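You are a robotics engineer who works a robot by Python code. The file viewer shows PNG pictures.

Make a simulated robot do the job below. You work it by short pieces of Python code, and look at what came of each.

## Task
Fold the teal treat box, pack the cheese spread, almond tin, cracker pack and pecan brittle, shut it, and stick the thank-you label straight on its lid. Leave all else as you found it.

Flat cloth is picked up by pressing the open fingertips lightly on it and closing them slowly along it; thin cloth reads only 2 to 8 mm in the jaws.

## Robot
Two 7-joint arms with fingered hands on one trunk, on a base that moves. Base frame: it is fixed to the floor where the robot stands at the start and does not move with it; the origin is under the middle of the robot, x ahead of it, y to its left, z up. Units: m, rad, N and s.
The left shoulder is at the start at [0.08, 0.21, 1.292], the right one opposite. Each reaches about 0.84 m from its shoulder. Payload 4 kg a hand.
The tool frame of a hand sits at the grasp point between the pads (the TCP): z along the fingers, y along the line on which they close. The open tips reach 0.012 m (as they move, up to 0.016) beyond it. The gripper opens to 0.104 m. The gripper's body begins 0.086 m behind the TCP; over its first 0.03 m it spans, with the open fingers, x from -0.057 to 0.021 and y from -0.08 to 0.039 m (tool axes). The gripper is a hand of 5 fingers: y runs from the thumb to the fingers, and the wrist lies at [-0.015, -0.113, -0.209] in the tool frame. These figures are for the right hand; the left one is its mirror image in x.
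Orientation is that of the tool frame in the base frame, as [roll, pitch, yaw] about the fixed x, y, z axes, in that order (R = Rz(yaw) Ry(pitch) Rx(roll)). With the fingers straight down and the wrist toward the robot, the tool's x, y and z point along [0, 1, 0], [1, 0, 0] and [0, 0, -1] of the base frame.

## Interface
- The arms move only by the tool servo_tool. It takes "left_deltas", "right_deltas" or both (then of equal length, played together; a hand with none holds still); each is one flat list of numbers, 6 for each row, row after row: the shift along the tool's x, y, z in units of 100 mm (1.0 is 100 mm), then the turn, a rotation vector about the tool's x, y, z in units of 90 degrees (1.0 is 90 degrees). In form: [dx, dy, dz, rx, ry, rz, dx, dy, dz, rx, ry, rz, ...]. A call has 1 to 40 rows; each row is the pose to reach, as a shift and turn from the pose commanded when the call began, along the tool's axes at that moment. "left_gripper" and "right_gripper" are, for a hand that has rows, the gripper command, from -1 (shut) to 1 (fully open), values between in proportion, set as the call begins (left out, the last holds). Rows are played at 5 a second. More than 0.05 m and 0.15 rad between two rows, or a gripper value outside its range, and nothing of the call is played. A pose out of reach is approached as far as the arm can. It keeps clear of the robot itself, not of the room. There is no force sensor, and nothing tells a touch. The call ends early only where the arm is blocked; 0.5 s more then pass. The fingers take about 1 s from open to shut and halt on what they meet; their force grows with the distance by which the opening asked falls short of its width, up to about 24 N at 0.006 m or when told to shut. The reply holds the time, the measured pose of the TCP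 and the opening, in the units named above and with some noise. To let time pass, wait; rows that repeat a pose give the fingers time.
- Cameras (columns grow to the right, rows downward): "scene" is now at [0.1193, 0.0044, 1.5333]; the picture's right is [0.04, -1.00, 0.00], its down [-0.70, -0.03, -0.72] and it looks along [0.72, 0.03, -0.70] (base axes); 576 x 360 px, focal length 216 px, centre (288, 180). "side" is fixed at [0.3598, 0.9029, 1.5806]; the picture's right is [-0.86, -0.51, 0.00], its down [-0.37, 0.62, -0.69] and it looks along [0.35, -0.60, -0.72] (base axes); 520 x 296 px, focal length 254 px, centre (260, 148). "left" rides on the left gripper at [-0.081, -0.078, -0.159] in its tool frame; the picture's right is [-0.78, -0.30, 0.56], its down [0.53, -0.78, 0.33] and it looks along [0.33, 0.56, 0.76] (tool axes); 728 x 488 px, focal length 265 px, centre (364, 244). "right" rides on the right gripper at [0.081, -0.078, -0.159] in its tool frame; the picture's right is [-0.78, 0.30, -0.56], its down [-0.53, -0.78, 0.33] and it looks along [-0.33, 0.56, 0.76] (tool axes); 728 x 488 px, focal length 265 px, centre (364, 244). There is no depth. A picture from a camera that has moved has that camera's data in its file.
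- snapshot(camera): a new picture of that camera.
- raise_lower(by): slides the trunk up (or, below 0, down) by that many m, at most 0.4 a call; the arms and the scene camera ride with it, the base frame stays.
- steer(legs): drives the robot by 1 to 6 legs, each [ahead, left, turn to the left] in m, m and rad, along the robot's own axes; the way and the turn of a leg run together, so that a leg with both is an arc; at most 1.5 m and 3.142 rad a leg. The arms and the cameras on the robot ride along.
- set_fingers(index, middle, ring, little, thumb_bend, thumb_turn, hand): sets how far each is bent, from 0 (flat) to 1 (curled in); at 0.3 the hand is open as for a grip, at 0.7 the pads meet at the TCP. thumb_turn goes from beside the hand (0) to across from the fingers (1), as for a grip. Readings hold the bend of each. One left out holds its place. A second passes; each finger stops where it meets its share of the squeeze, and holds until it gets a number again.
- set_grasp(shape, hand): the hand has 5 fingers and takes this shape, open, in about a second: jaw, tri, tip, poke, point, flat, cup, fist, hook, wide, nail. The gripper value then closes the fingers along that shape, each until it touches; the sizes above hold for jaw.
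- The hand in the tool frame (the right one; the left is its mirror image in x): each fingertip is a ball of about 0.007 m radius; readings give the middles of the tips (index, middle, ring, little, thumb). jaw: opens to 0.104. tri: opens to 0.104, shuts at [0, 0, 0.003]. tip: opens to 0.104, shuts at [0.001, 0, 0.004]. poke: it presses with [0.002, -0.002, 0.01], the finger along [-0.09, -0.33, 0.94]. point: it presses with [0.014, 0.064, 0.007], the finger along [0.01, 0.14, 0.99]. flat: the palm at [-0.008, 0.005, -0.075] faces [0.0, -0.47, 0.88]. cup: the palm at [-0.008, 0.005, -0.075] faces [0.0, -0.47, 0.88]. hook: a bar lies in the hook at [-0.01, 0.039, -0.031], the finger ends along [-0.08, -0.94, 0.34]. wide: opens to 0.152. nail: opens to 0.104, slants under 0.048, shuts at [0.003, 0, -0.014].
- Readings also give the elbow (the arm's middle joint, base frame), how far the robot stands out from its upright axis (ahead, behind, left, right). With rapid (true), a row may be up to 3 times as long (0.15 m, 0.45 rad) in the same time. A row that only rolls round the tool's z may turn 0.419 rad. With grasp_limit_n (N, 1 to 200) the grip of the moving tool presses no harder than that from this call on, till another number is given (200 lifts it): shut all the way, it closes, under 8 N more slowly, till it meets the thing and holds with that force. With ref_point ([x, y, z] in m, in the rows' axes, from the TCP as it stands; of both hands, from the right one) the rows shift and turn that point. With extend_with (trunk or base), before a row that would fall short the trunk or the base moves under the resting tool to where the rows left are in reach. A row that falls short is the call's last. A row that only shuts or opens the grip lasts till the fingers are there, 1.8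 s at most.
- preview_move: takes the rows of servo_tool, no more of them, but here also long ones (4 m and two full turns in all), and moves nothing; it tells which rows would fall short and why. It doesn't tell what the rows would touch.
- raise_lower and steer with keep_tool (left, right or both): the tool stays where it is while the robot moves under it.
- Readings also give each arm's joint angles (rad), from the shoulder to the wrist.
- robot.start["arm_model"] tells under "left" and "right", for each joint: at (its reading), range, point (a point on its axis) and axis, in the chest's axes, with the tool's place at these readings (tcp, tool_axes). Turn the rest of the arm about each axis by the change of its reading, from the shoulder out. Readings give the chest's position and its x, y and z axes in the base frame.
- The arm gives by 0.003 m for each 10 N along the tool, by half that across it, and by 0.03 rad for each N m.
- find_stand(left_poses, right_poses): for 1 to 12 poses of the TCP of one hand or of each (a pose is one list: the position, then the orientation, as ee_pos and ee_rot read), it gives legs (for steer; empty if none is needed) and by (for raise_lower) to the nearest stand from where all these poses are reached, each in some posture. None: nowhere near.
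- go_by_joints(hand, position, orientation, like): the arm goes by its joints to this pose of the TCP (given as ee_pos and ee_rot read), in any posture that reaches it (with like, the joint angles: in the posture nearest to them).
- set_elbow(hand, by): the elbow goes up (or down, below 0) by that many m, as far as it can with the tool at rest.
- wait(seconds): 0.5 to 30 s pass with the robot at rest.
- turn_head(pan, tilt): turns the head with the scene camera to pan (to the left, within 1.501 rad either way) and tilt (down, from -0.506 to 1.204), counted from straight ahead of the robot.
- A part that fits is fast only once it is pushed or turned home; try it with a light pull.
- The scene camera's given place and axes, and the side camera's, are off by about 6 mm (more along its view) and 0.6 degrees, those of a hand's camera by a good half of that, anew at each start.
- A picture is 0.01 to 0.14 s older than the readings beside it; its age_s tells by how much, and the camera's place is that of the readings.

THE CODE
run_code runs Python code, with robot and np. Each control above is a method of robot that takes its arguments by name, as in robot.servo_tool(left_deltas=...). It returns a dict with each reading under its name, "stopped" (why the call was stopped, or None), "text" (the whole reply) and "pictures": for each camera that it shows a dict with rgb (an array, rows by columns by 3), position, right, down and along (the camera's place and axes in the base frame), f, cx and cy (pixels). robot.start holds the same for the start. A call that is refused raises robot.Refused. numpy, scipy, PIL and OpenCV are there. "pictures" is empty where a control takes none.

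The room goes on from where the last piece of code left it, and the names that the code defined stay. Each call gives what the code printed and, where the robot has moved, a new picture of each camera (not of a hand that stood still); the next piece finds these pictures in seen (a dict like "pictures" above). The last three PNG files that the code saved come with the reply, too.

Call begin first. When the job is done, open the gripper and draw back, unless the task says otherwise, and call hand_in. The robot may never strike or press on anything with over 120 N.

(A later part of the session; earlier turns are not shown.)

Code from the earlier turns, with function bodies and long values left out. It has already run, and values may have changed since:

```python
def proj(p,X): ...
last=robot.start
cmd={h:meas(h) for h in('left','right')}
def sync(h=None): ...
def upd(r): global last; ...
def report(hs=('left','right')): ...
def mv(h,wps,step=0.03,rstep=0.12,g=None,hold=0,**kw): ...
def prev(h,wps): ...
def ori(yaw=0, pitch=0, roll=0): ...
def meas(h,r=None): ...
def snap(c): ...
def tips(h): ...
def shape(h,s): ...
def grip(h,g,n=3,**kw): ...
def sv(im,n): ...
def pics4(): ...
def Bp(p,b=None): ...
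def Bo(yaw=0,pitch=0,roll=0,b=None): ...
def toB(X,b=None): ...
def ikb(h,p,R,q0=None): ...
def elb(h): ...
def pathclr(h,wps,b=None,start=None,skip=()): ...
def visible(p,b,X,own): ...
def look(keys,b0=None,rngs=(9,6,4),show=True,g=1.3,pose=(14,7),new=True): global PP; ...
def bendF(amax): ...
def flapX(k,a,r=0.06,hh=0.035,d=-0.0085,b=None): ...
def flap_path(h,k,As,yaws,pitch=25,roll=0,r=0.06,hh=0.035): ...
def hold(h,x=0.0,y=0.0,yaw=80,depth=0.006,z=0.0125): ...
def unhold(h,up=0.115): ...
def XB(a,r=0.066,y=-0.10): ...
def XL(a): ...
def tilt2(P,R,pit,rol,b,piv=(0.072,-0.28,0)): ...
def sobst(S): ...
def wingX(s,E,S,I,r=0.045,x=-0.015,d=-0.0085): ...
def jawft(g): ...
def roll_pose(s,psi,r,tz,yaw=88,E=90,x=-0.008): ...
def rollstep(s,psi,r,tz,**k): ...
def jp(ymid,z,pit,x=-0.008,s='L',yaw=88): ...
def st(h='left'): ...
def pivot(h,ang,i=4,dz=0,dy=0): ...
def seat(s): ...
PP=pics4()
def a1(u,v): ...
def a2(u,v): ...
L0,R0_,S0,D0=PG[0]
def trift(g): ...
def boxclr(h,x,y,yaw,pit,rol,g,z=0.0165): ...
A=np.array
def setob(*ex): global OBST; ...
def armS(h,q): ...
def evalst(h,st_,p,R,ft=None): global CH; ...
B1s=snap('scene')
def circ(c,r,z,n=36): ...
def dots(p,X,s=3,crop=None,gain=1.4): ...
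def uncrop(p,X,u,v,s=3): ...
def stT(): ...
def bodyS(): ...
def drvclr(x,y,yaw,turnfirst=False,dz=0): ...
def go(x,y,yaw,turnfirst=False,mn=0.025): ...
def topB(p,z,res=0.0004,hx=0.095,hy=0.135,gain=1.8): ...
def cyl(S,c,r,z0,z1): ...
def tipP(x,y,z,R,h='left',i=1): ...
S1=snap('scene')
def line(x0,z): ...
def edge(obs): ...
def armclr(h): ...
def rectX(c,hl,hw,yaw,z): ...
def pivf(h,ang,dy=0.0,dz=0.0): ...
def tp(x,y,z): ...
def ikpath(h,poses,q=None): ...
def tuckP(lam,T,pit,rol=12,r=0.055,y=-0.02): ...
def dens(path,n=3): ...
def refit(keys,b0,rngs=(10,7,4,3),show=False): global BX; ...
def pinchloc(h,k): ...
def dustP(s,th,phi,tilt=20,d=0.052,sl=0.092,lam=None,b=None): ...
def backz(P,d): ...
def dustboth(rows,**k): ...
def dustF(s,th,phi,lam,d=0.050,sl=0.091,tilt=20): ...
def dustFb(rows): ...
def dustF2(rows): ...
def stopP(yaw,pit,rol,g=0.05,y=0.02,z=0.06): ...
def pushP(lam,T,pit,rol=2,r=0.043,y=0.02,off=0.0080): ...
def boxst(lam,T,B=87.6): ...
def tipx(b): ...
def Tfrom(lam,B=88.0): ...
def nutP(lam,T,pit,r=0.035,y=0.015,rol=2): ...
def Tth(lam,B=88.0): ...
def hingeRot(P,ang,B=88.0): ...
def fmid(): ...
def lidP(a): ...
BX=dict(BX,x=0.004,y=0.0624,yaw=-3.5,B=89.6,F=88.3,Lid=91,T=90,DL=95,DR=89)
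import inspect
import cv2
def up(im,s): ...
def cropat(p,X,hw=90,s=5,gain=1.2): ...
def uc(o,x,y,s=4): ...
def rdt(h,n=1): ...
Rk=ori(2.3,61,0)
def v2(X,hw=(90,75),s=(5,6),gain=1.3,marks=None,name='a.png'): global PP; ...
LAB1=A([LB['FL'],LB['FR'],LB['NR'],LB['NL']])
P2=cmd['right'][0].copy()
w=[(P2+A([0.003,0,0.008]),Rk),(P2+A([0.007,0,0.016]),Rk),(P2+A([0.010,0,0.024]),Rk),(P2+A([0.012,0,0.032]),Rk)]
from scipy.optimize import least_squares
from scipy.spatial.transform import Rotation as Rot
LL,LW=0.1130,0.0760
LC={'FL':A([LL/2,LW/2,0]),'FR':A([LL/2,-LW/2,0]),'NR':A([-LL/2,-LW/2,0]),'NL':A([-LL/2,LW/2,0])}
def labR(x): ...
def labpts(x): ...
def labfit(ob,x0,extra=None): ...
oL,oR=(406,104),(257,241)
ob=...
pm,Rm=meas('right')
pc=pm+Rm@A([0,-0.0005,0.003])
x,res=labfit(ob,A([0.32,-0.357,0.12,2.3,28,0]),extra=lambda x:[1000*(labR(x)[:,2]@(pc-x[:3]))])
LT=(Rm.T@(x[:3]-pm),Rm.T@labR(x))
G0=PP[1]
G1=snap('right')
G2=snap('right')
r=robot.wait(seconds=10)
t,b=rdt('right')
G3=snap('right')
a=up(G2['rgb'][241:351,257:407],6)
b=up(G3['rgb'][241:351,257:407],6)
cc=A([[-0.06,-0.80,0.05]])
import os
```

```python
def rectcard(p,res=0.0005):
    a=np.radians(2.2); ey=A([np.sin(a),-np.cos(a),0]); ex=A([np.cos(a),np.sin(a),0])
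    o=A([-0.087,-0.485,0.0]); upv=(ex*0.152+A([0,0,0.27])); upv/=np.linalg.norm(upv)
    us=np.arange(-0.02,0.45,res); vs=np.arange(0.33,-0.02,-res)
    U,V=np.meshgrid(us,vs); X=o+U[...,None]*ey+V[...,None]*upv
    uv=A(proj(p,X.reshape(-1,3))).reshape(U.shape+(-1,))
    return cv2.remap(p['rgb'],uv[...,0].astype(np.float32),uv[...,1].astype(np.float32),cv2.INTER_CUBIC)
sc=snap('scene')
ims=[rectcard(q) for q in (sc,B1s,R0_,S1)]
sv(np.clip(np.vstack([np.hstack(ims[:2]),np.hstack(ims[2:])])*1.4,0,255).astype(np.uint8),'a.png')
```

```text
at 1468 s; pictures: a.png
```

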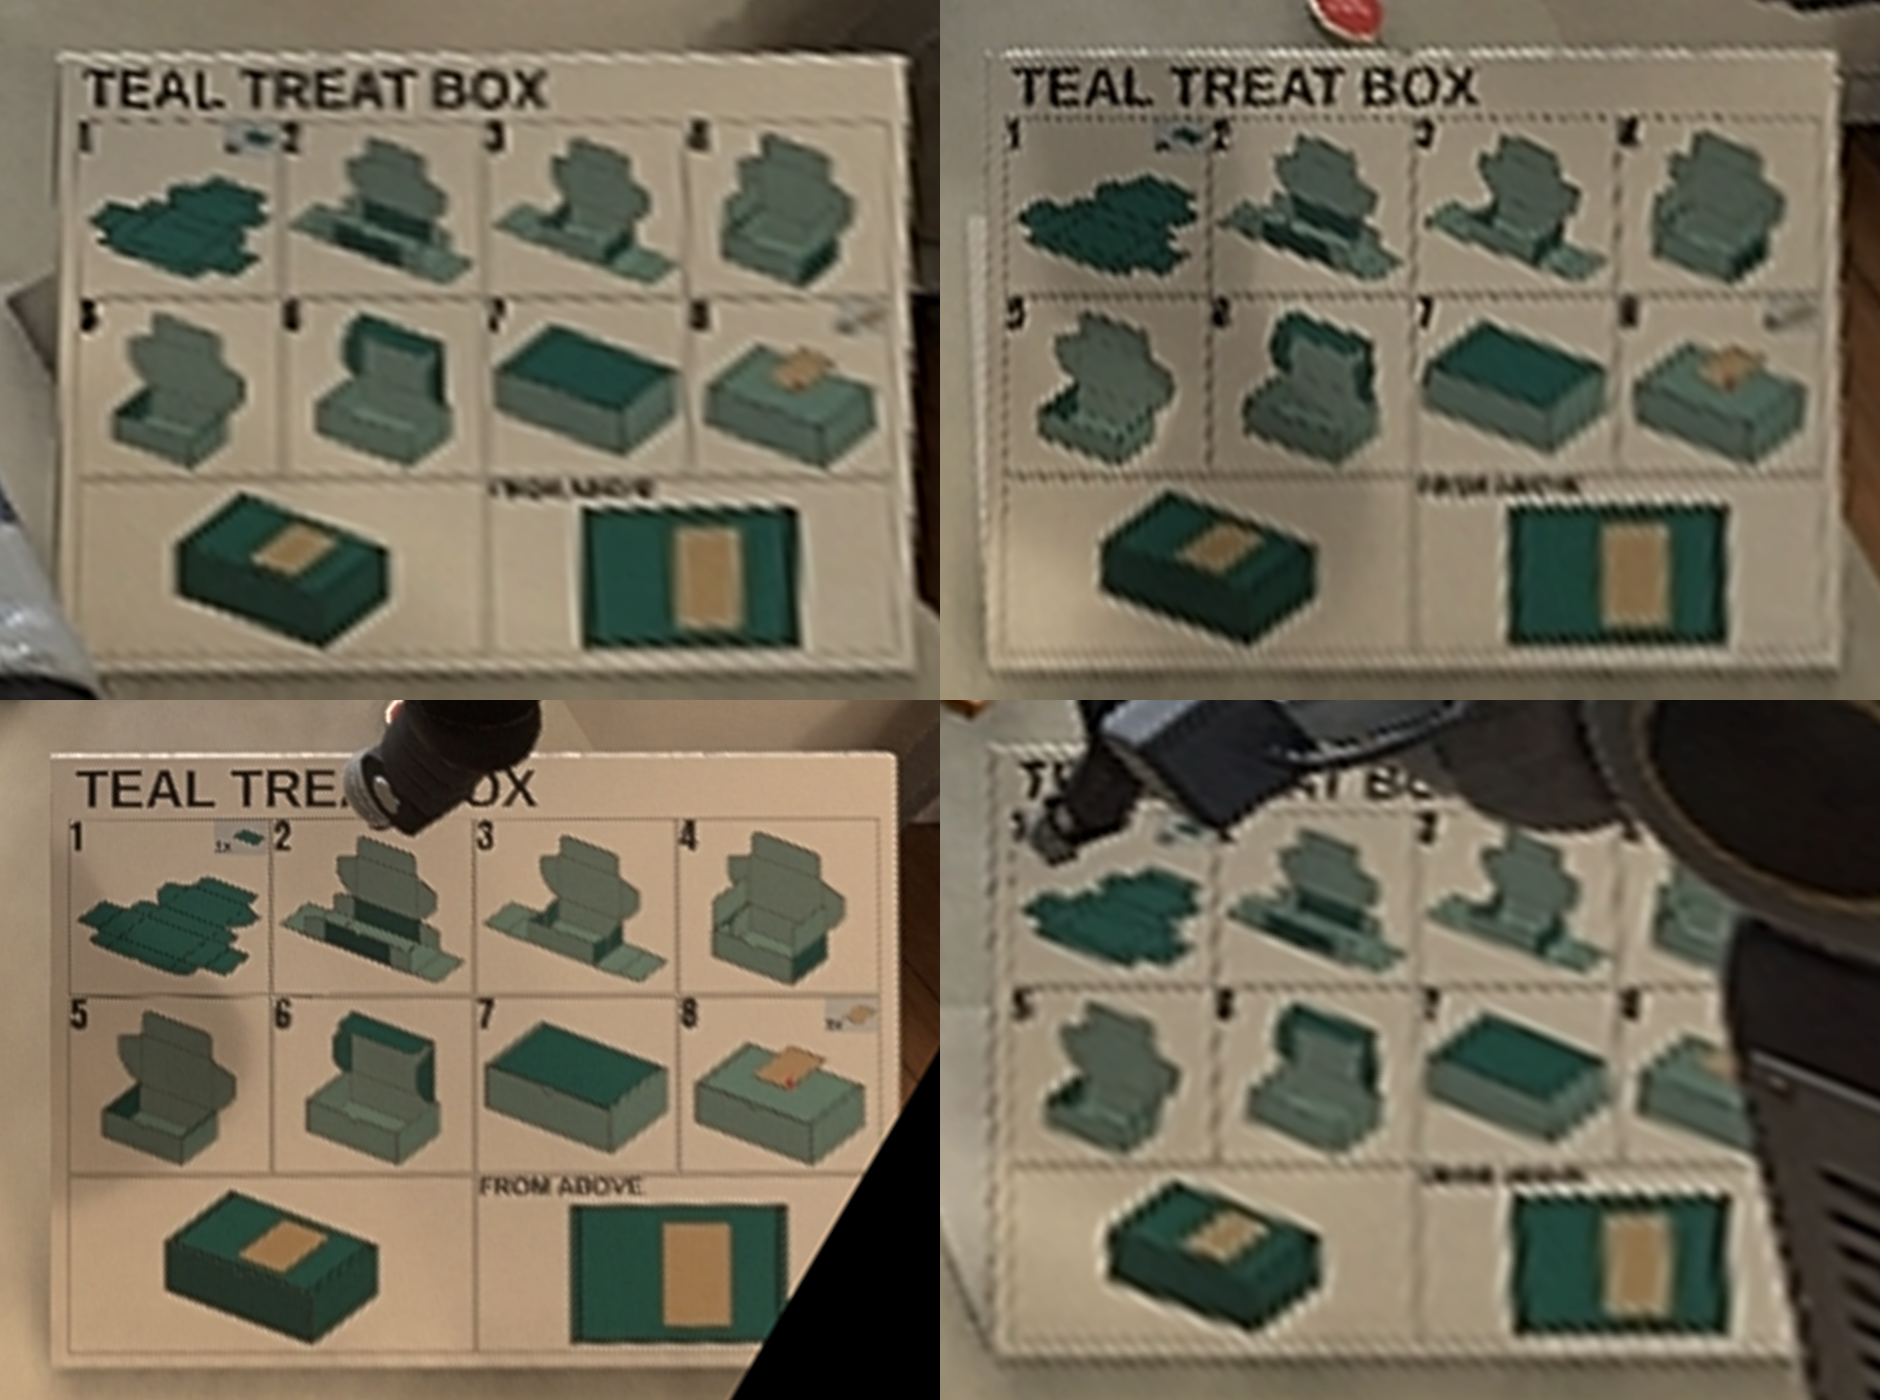

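```python
wl=[(A([0.18,-0.02,0.24]),ori(-40,40,0)),(A([0.06,0.22,0.26]),ori(-40,30,0))]
prev('left',wl); print(pathclr('left',wl))
r=mv('left',wl); print(armclr('left'),elb('left'),last['left_joint angles'])
wr=[(A([0.27,-0.35,0.19]),Rk),(A([0.20,-0.22,0.23]),ori(15,63,0)),(A([0.125,-0.04,0.23]),ori(28.5,65,0))]
prev('right',wr); print(pathclr('right',wr))
print(ikpath('right',dens(wr,8)) if False else '')
for p_,R_ in wr: print(ikb('right',p_,R_))
```

```text
every row is in reach
left fingertips at the last pose, as now bent (base frame): [[0.623, 0.65, 1.069], [0.632, 0.665, 1.069], [0.587, 0.707, 1.104], [0.589, 0.72, 1.109], [0.585, 0.68, 1.043]]
(np.float64(0.12043905572741857), (0, 59, 'wrist', 'box'), np.float64(0.1319434522303733))
left pos [0.0606 0.221  0.2586] err mm [ 0.6  1.  -1.4] rot err deg [-0.  -0.2 -0.1] gap 0.0402
0.16 [-0.2787  0.2501  0.1839] [1.056, 0.607, -0.384, 1.688, 1.346, -1.588, -0.845]
every row is in reach
right fingertips at the last pose, as now bent (base frame): [[0.718, 0.437, 1.033], [0.728, 0.423, 1.032], [0.687, 0.368, 1.055], [0.691, 0.356, 1.055], [0.719, 0.426, 1.024]]
(np.float64(0.05268058955191503), (0, 50, 'wrist', 'obst'), np.float64(0.22304312570874177))

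(array([ 0.5872,  0.4293, -0.6278,  1.2591, -0.1002,  0.1047,  0.3505]), np.float64(1.5009862564784267e-06), np.float64(1.2241424756144776))
(array([ 0.771 ,  0.3043, -1.0118,  1.5944, -0.1926, -0.0082,  0.4529]), np.float64(2.0477829870353225e-06), np.float64(0.9712637391409287))
(array([-0.3708,  0.1293, -0.125 ,  1.6305, -0.0831,  0.0219,  0.0995]), np.float64(1.9707227303232747e-05), np.float64(0.9351376530711035))
at 1472 s; pictures: scene, left, side
```

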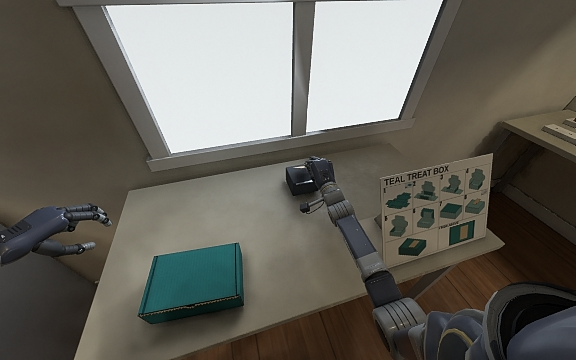

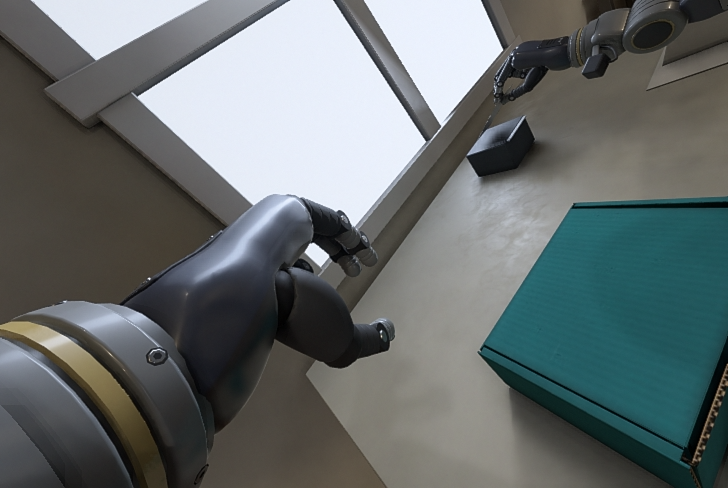

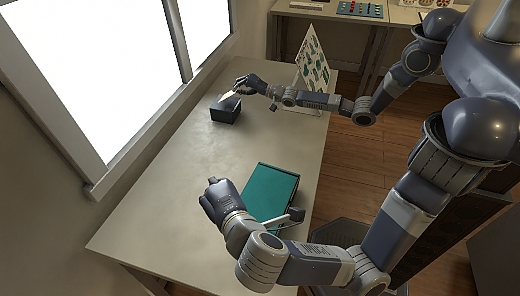

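```python
wr=[(A([0.27,-0.35,0.18]),ori(3,70,0)),(A([0.21,-0.22,0.21]),ori(15,77,0)),(A([0.13,-0.04,0.22]),ori(28.5,78,0))]
prev('right',wr); print(pathclr('right',wr))
for p_,R_ in wr:
    r=mv('right',[(p_,R_)],step=0.015,rstep=0.04)
    print(armclr('right'), elb('right'), last['right_joint angles'],last['right_finger_gap'])
G4=snap('right')
a=up(G3['rgb'][241:351,257:407],6); b=up(G4['rgb'][241:351,257:407],6)
sv(np.clip(np.hstack([a,b])*1.5,0,255).astype(np.uint8),'a.png')
print(drvclr(-0.50,0.10,-15,True),drvclr(-0.50,0.10,-15))
```

```text
every row is in reach
right fingertips at the last pose, as now bent (base frame): [[0.722, 0.437, 1.024], [0.733, 0.424, 1.023], [0.689, 0.367, 1.03], [0.693, 0.354, 1.029], [0.725, 0.427, 1.014]]
(np.float64(0.05239814516281528), (0, 48, 'wrist', 'obst'), np.float64(0.22607565038833796))
right pos [ 0.2686 -0.3511  0.1821] err mm [-1.4 -1.1  2.1] rot err deg [ 0.2  0.2 -0.1] gap 0.0
0.053 [-0.2675 -0.3629  0.1566] [0.494, 0.401, -0.497, 1.117, -0.052, 0.405, 0.255] 0.0
right pos [ 0.2086 -0.219   0.2097] err mm [-1.4  1.  -0.3] rot err deg [-0.3  0.2 -0.1] gap 0.0
0.094 [-0.309  -0.3408  0.1425] [0.417, 0.232, -0.588, 1.323, -0.096, 0.483, 0.243] 0.0
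right pos [ 0.1286 -0.0378  0.2199] err mm [-1.4  2.2 -0.1] rot err deg [-0.2  0.  -0.2] gap 0.0
0.098 [-0.3221 -0.3198  0.1402] [0.014, 0.164, -0.579, 1.412, 0.209, 0.463, -0.136] 0.0
(0.054, (array([ -0.49,   0.08, -15.  ]), array([-0.13, -0.07,  0.16,  0.05]))) (0.026, (array([-0.47,  0.  , -0.48]), array([-0.1 , -0.06,  0.15,  0.05])))
at 1480 s; pictures: scene, right, side, a.png
```

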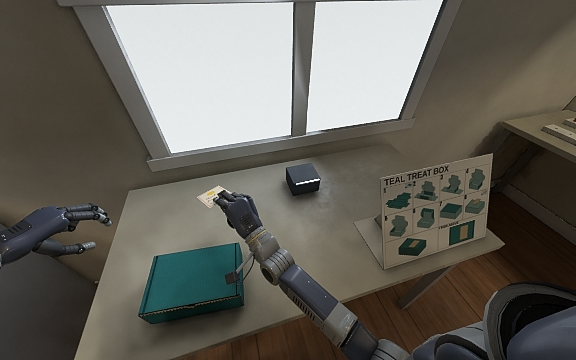

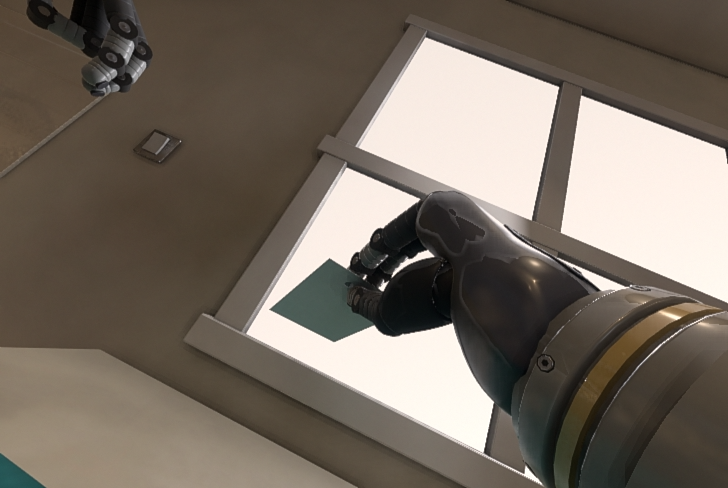

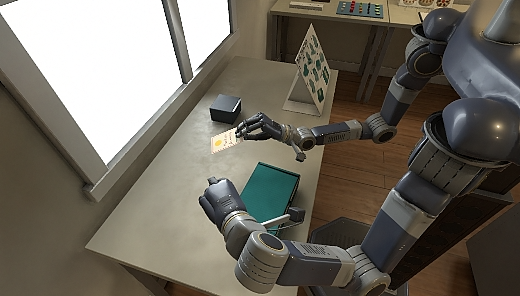

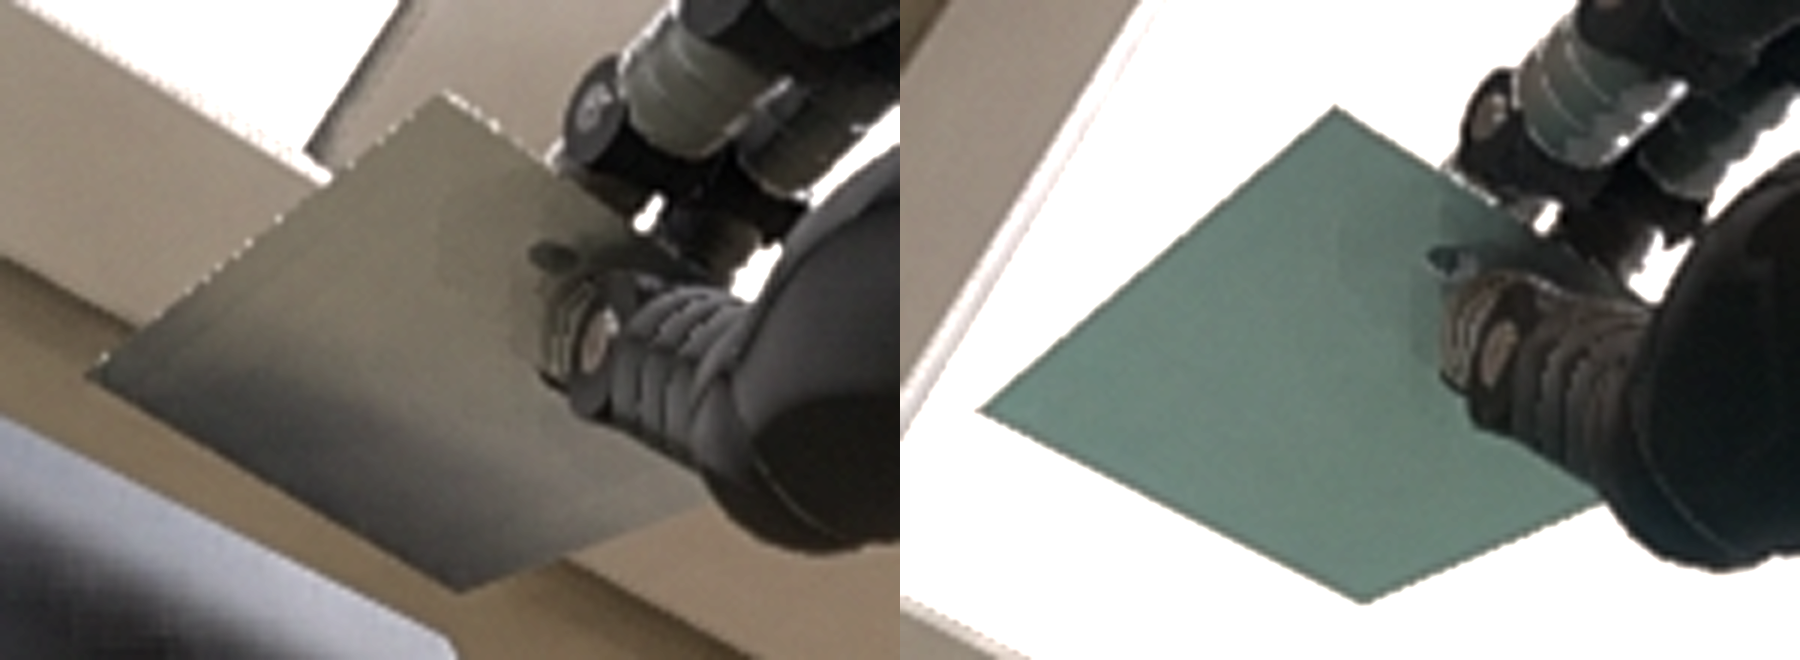

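```python
r=robot.raise_lower(by=0.05); upd(r); sync()
print(drvclr(-0.51,0.08,-15,True))
go(-0.51,0.08,-15,True,mn=0.05)
print(stT(),last['right_finger_gap'])
print(drvclr(-0.55,0.28,-32,True))
go(-0.55,0.28,-32,True,mn=0.05)
print(stT(),last['right_finger_gap']); report()
r=robot.turn_head(pan=0.15,tilt=0.85); upd(r)
G5=snap('right')
a=up(G4['rgb'][241:351,257:407],6); b=up(G5['rgb'][241:351,257:407],6)
sv(np.clip(np.hstack([a,b])*1.5,0,255).astype(np.uint8),'a.png')
```

```text
(0.102, (array([ -0.5 ,   0.06, -15.  ]), array([-0.16, -0.09,  0.2 ,  0.05])))
drive clearance (0.102, (array([ -0.5 ,   0.06, -15.  ]), array([-0.16, -0.09,  0.2 ,  0.05])))
None [ 0.1854  0.259  -0.059 ]
None [ 0.0753  0.4211 -0.057 ]
(np.float64(-0.5075717698947496), np.float64(0.08135444717432833), np.float64(-14.635859432245692)) 0.0
(0.104, (array([ -0.51,   0.08, -14.64]), array([-0.17, -0.07,  0.2 ,  0.05])))
drive clearance (0.104, (array([ -0.51,   0.08, -14.64]), array([-0.17, -0.07,  0.2 ,  0.05])))
None [ 0.0724  0.4188 -0.364 ]
None [-0.0035  0.6042 -0.362 ]
(np.float64(-0.5487282085736243), np.float64(0.27639597494539564), np.float64(-32.1110721837358)) 0.0
left pos [0.0374 0.2887 0.3095] err mm [0. 0. 0.] rot err deg [0. 0. 0.] gap 0.0402
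right pos [-0.0437  0.0326  0.27  ] err mm [0. 0. 0.] rot err deg [0. 0. 0.] gap 0.0
at 1489 s; pictures: scene, right, left, side, a.png
```

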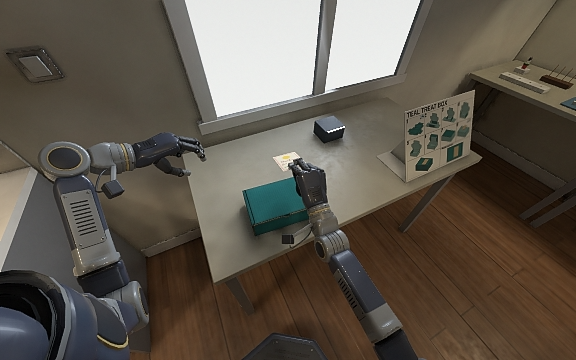

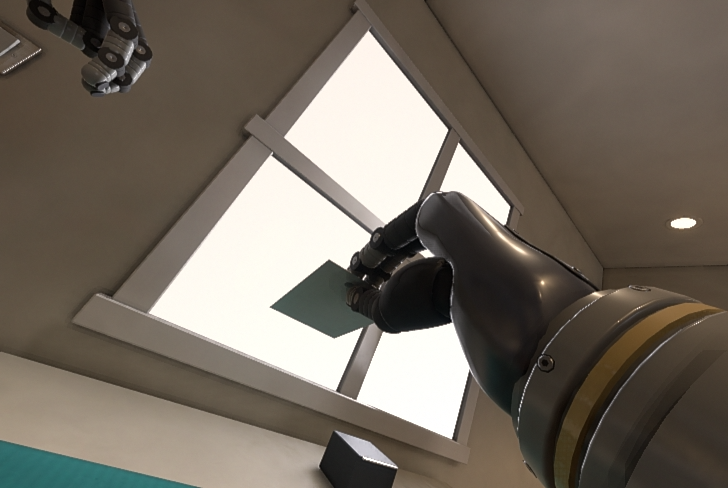

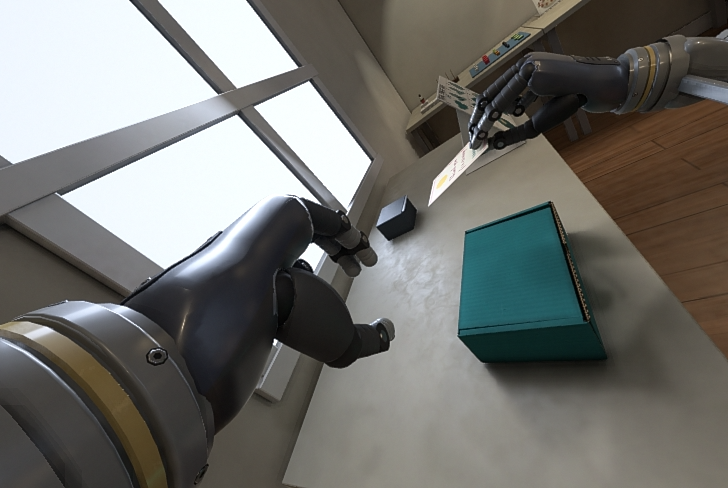

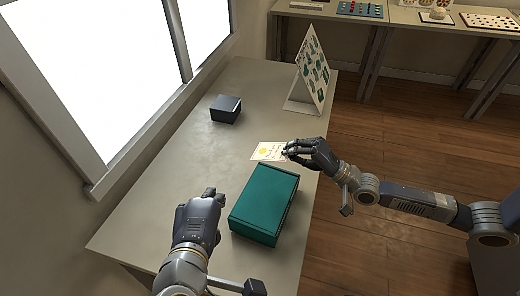

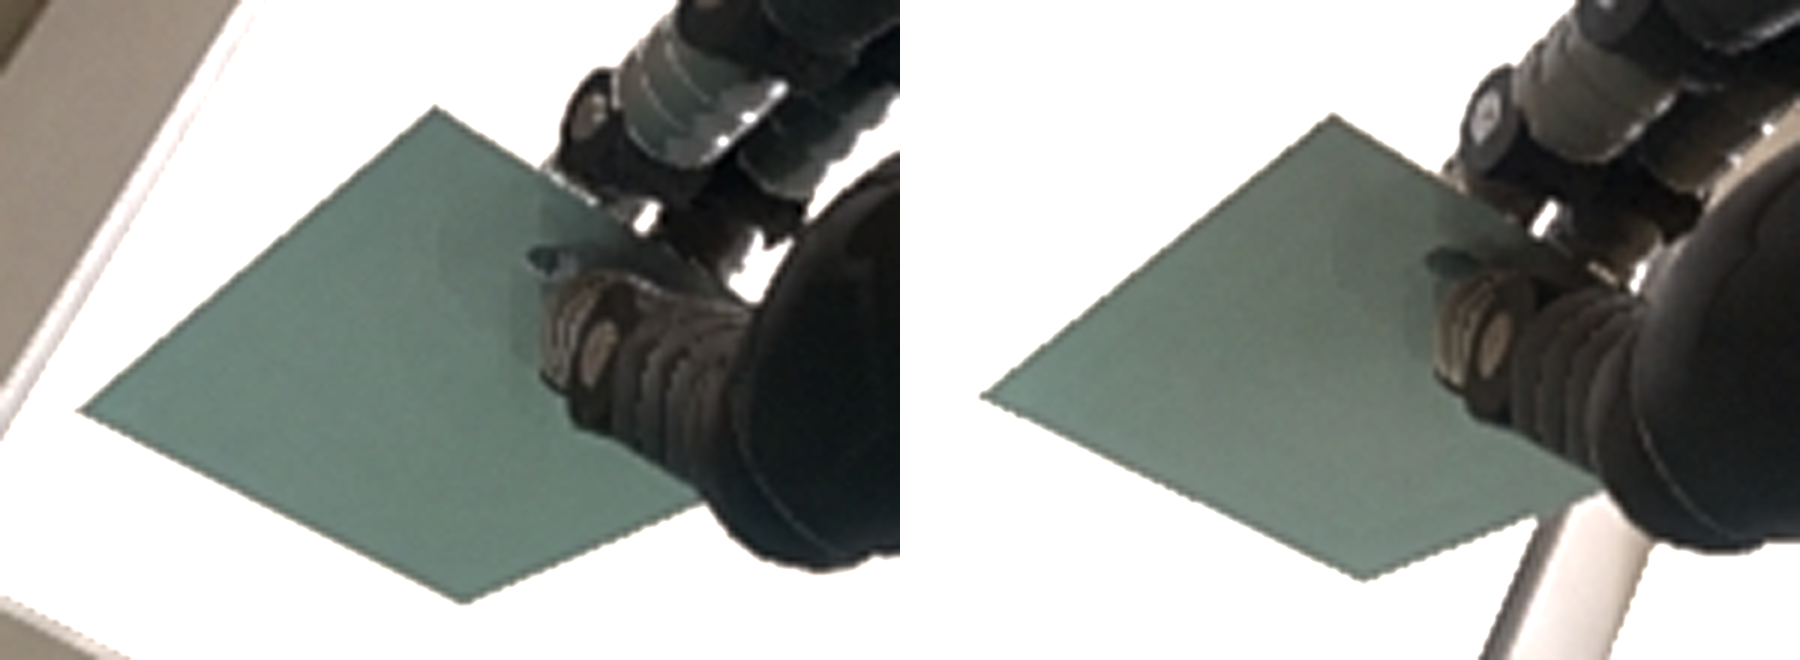

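```python
print(BX)
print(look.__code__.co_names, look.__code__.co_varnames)
BXold=dict(BX)
PP=pics4()
sv(np.hstack([topB(PP[0],0.081),topB(PP[2],0.081)]),'a.png')
sv(topB(PP[3],0.081),'b.png')
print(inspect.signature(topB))
```

```text
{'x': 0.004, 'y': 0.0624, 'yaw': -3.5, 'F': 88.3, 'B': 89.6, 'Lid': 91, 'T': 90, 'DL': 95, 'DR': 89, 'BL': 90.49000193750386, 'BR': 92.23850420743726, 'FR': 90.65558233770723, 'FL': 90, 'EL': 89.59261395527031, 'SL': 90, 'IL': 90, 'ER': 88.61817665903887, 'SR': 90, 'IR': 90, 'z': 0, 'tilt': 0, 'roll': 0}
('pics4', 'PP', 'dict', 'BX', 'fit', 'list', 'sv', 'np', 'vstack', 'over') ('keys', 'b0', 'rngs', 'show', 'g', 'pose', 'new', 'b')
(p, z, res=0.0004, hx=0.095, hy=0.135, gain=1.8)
at 1489 s; pictures: a.png, b.png
```

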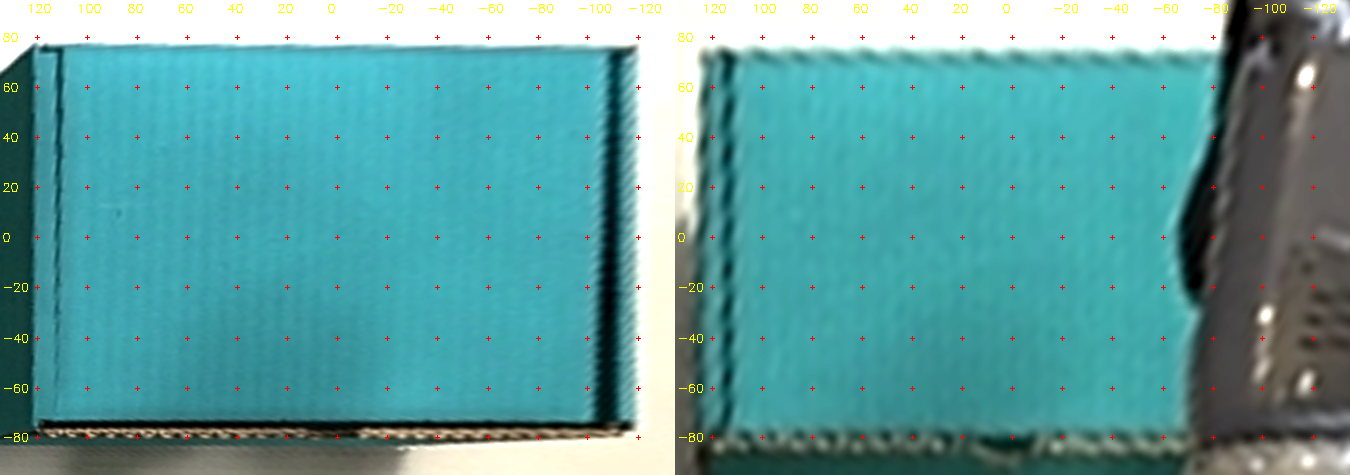

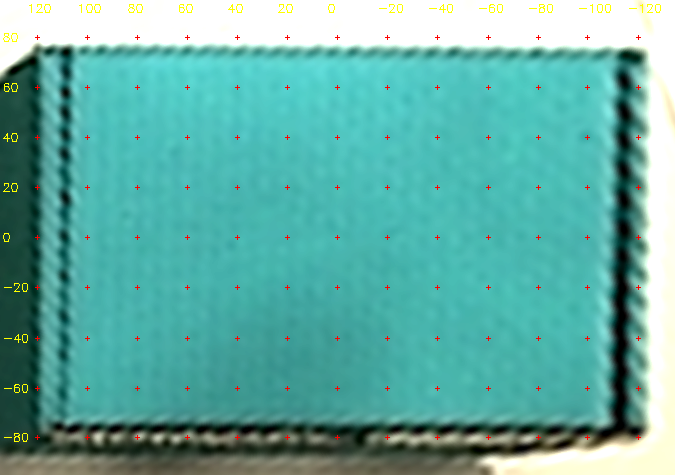

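```python
r=robot.raise_lower(by=-0.06); upd(r); sync()
shape('left','poke')
print(np.round(A(last['left_fingertips'])*1000,1), last['left_bend'])
RL=Bo(-65,20,0)
wl=[(Bp([0.04,0.15,0.21]),Bo(-65,24,0)),(Bp([0.053,0.06,0.16]),RL)]
prev('left',wl+[(Bp([0.053,-0.019,0.092]),RL)]); print(pathclr('left',wl))
print(ikb('left',Bp([0.053,-0.019,0.092]),RL))
print(ikb('right',Bp([-0.044,-0.017,0.105]),Bo(0,72,0)))
r=mv('left',wl); print(armclr('left'),elb('left'),last['left_joint angles'])
wr=[(Bp([-0.044,-0.017,0.165]),Bo(0,74,0))]
prev('right',wr+[(Bp([-0.044,-0.017,0.105]),Bo(0,72,0))]); print(pathclr('right',wr))
r=mv('right',wr,step=0.012,rstep=0.04); print(armclr('right'),elb('right'),last['right_joint angles'])
v2(Bp([0.0,-0.019,0.11]),hw=(150,90),s=(3,5))
```

```text
[[ -2.1   4.5   5.4]
 [  9.3  -2.1 -43.9]
 [ 24.8  -6.4 -53.4]
 [ 37.4  -7.6 -57.2]
 [-10.    0.5 -38.1]] [0.68, 0.91, 0.93, 0.93, 1.0, 0.95]
every row is in reach
left fingertips at the last pose, as now bent (base frame): [[0.637, 0.485, 0.888], [0.634, 0.512, 0.932], [0.643, 0.526, 0.939], [0.652, 0.535, 0.942], [0.62, 0.496, 0.927]]
(np.float64(0.07230245909075432), (24, 25, 'index3', 'box'), np.float64(0.1082890998763382))
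(array([ 0.4697,  0.6238, -0.6583,  1.2607,  0.8798, -0.8892, -0.6054]), np.float64(8.966047021334834e-07), np.float64(1.1179501207647689))
(array([-0.0203,  0.1817, -0.6418,  1.1314,  0.3056,  0.6345, -0.1943]), np.float64(6.671739390802043e-06), np.float64(1.0965264737120022))
left pos [0.0605 0.117  0.1582] err mm [-0.1 -2.1 -1.8] rot err deg [0.1 0.  0.3] gap 0.0001
0.132 [-0.2157  0.4375  0.1741] [0.648, 0.618, -0.585, 1.506, 0.918, -1.178, -0.606]
every row is in reach
right fingertips at the last pose, as now bent (base frame): [[0.542, 0.49, 0.906], [0.545, 0.473, 0.906], [0.479, 0.447, 0.919], [0.475, 0.435, 0.919], [0.539, 0.48, 0.896]]
(np.float64(0.05781358267064261), (6, 7, 'thumb2', 'box'), np.float64(0.0960216033437081))
right pos [-0.0409  0.0477  0.1611] err mm [ 0.1 -0.4 -3.9] rot err deg [ 0.2  0.1 -0.2] gap 0.0
0.116 [-0.5758  0.0328  0.1293] [-0.016, 0.15, -0.609, 1.326, 0.307, 0.499, -0.232]
origin (322, 82) s 3
origin (223, 254) s 5
at 1496 s; pictures: scene, right, left, side, a.png
```

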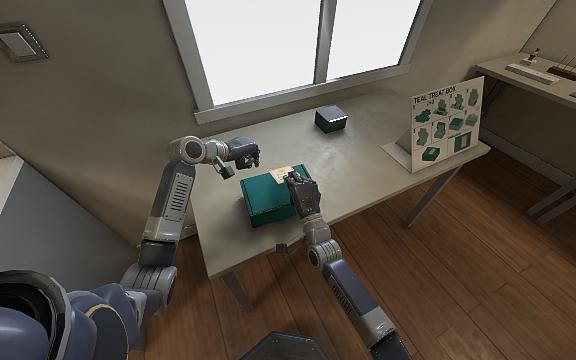

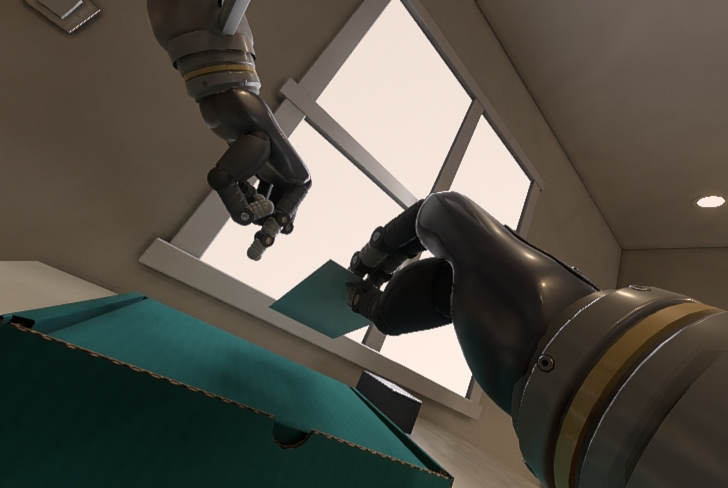

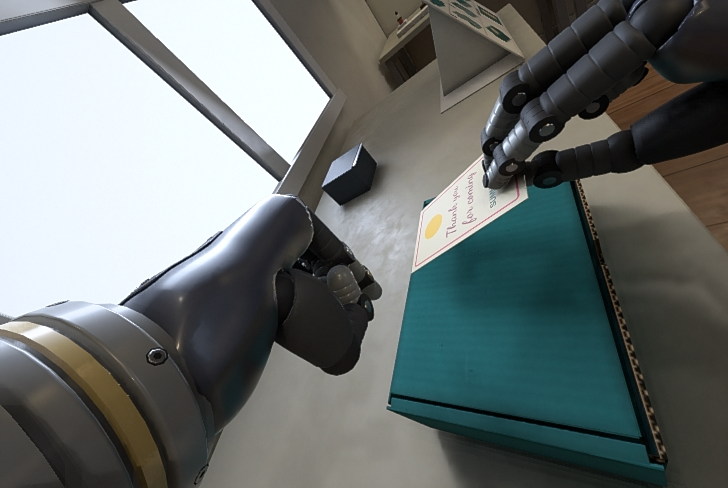

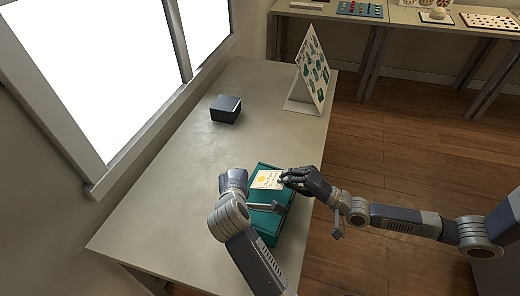

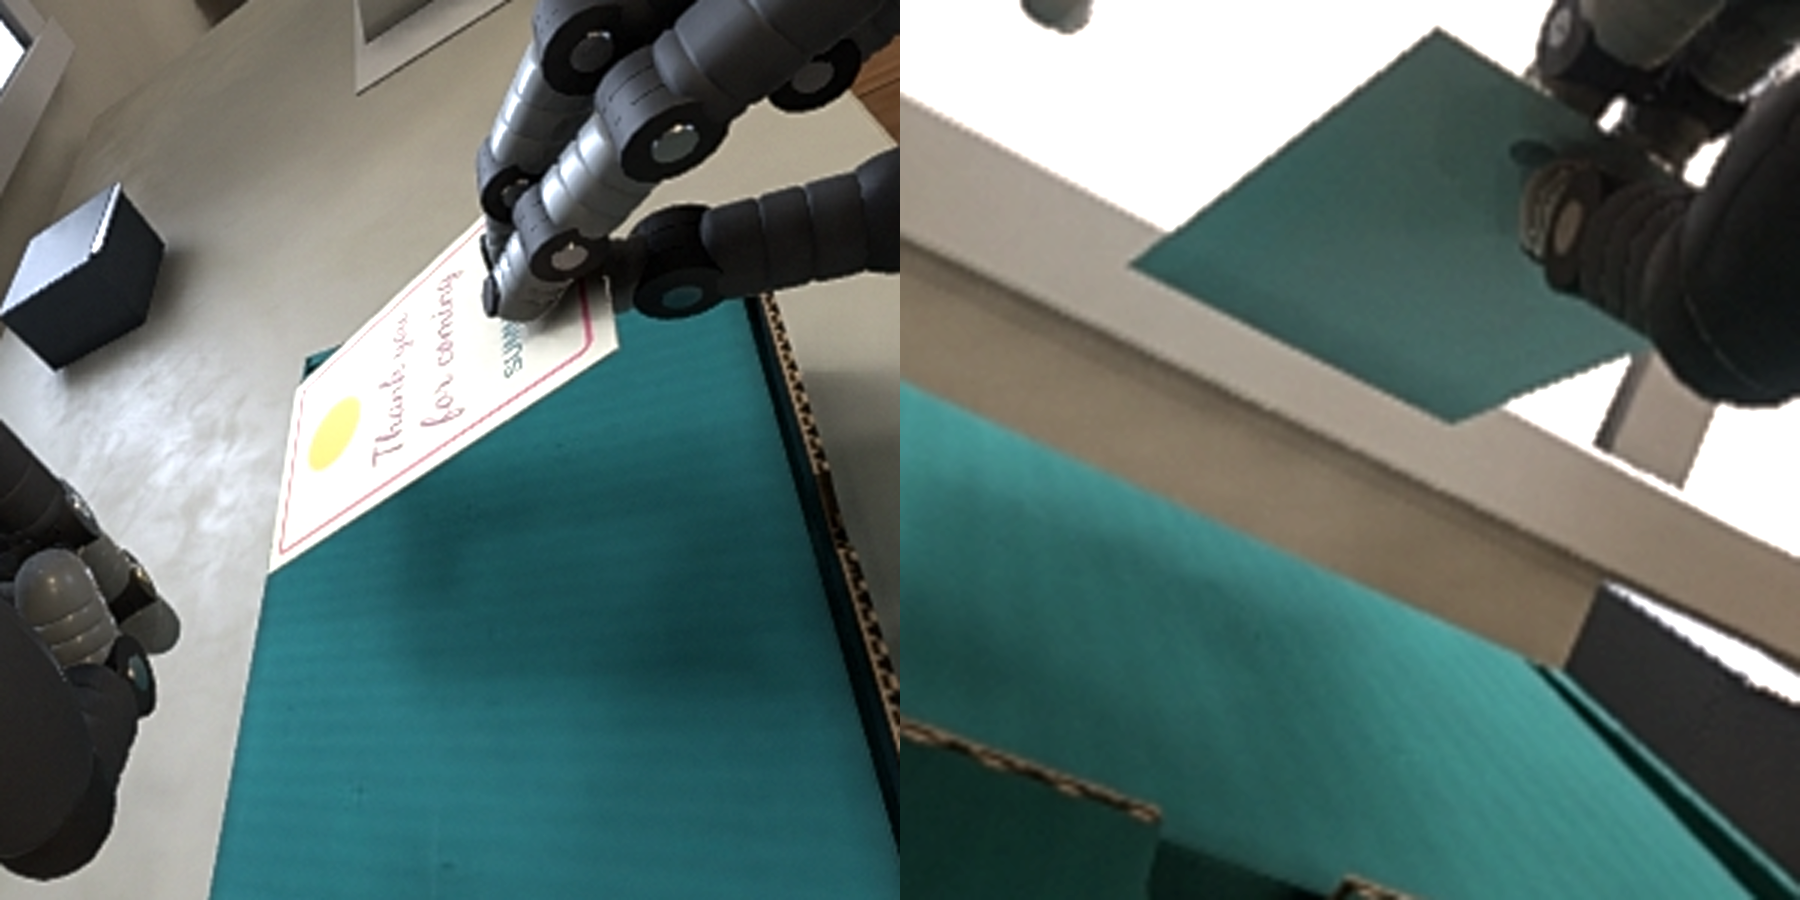

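```python
from scipy.ndimage import map_coordinates, gaussian_filter
def lum(p):
    if 'lum' not in p: p['lum']=gaussian_filter(p['rgb'].astype(float)@A([0.6,0.3,0.1]),0.6)
    return p['lum']
def pj(p,X): return A(proj(p,A(X).reshape(-1,3)))[...,:2].reshape(-1,2)
def edgefind(p,Xa,Xb,ss,inside,pol,R=3.0,thr=4):
    X=Xa+np.outer(ss,Xb-Xa); uv=pj(p,X); t=pj(p,[Xb])[0]-pj(p,[Xa])[0]; t/=np.linalg.norm(t); n=A([-t[1],t[0]])
    if n@(pj(p,[inside])[0]-uv.mean(0))>0: n=-n
    ds=np.arange(-R-0.5,R+0.51,0.25); out=[]
    for s,q in zip(ss,uv):
        if not(3<q[0]<p['rgb'].shape[1]-4 and 3<q[1]<p['rgb'].shape[0]-4): continue
        pr=np.mean([map_coordinates(lum(p),[(q[1]+k*t[1]+ds*n[1]),(q[0]+k*t[0]+ds*n[0])],order=1) for k in (-1,0,1)],0)
        g=(pr[4:]-pr[:-4]); dd=ds[2:-2]
        g=np.abs(g) if pol==0 else pol*g
        i=int(np.argmax(g))
        if g[i]<thr or i in (0,len(g)-1): continue
        m=(np.abs(dd-dd[i])<=0.76); wgt=np.clip(g[m]-0.5*g[i],0,None)
        out.append((s,q+n*(dd[m]@wgt/wgt.sum()),n))
    return out
EDG=[('FL','NL'),('FL','FR'),('FR','NR'),('NL','NR')]
def labedge(pics,x0,spec,Rs=(5,3,2),extra=None,free=range(6)):
    x=A(x0,float).copy(); free=list(free)
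    for R in Rs:
        ms=[]
        for p,sp in zip(pics,spec):
            for (a,b),(s0,s1) in zip(EDG,sp['rng']):
                if s1<=s0: continue
                Xa=x[:3]+labR(x)@LC[a]; Xb=x[:3]+labR(x)@LC[b]
                fs=edgefind(p,Xa,Xb,np.arange(s0,s1,0.04),x[:3],sp['pol'],R)
                if fs: ms.append((p,A([LC[a]+f[0]*(LC[b]-LC[a]) for f in fs]),A([f[1] for f in fs]),fs[0][2]))
        def f(z):
            y=x.copy(); y[free]=z; Rm_=labR(y)
            rs=[(pj(p,y[:3]+Lp@Rm_.T)-q)@n for p,Lp,q,n in ms]
            if extra: rs.append(A(extra(y)))
            return np.concatenate(rs)
        s=least_squares(f,x[free],x_scale=A([.001]*3+[1]*3)[free],loss='soft_l1',f_scale=0.4); x[free]=s.x
    return x,float(np.median(np.abs(s.fun))),len(s.fun)
def labB(x):
    c=toB(x[:3]); P=A([toB(q) for q in labpts(x)])
    print('label centre',np.round(c*1000,1),'yaw',round(x[3]-BX['yaw'],2),'slope',round(x[4],2),'roll',round(x[5],2),'| FL,FR,NR,NL',np.round(P*1000,1).tolist())
def drawlab(p,x,hw,s,gain=1.3,ctr=None):
    c,o=cropat(p,x[:3] if ctr is None else ctr,hw=hw,s=s,gain=gain)
    uv=(pj(p,labpts(x))-A(o)+0.5)*s
    cv2.polylines(c,[np.round(uv).astype(np.int32)],True,(255,0,255),1)
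    return c
oL,oR=(322,82),(223,254)
ob=[(PP[1],'NL',*uc(oR,538,27,5),1),(PP[1],'FL',*uc(oR,228,264,5),1),(PP[1],'FR',*uc(oR,553,424,5),1),
    (PP[0],'FL',*uc(oL,268,574,3),1),(PP[0],'NL',*uc(oL,619,347,3),1),(PP[0],'FR',*uc(oL,298,385,3),1)]
x,res=labfit(ob,A([*Bp([0,-0.019,0.14]),-3.5,25,0])); print(res); labB(x)
spL=dict(pol=-1,rng=[(0.04,0.97),(0.06,0.97),(0.04,0.6),(0.06,0.3)])
spR=dict(pol=1,rng=[(0.04,0.97),(0.06,0.97),(0.04,0.55),(0.06,0.25)])
for pics,sp in (([PP[0]],[spL]),([PP[1]],[spR]),(PP,[spL,spR])):
    xx,m,n=labedge(pics,x,sp); print(round(m,2),n); labB(xx)
XL=xx
pm,Rm=meas('right'); print(toB(pm),cmd['right'][0]-pm)
pc=pm+Rm@A([0,-0.0005,0.003]); print('pinch in label',np.round(labR(XL).T@(pc-XL[:3]),4))
sv(np.hstack([drawlab(PP[0],XL,90,5),drawlab(PP[1],XL,75,6)]),'a.png')
sv(topB(PP[0],0.080,res=0.00025),'b.png')
```

```text
[ 1.1 -0.2  1.2 -0.2  0.7 -0.5  0.6  0.4 -0.2  1.   0.   1.3]
label centre [ -2.  -18.7 143.8] yaw 0.88 slope 24.61 roll -0.5 | FL,FR,NR,NL [[48.6, 20.1, 120.0], [50.1, -55.9, 120.6], [-52.6, -57.5, 167.6], [-54.1, 18.5, 167.0]]
0.06 67
label centre [ -2.1 -18.6 144.6] yaw 1.21 slope 24.28 roll -0.24 | FL,FR,NR,NL [[48.6, 20.5, 121.2], [50.3, -55.5, 121.5], [-52.7, -57.7, 168.0], [-54.4, 18.3, 167.7]]
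0.03 65
label centre [ -1.5 -17.9 143.1] yaw 1.02 slope 25.01 roll -0.41 | FL,FR,NR,NL [[48.9, 21.0, 118.9], [50.5, -55.0, 119.4], [-51.9, -56.8, 167.2], [-53.5, 19.2, 166.7]]
0.2 126
label centre [  0.1 -18.6 143.4] yaw 0.54 slope 25.27 roll -0.56 | FL,FR,NR,NL [[50.6, 19.9, 119.0], [51.7, -56.1, 119.6], [-50.5, -57.1, 167.9], [-51.5, 18.9, 167.2]]
[-0.0439 -0.0174  0.1611] [-0.0001  0.0004  0.0039]
pinch in label [-0.0442  0.0016 -0.0028]
at 1496 s; pictures: a.png, b.png
```

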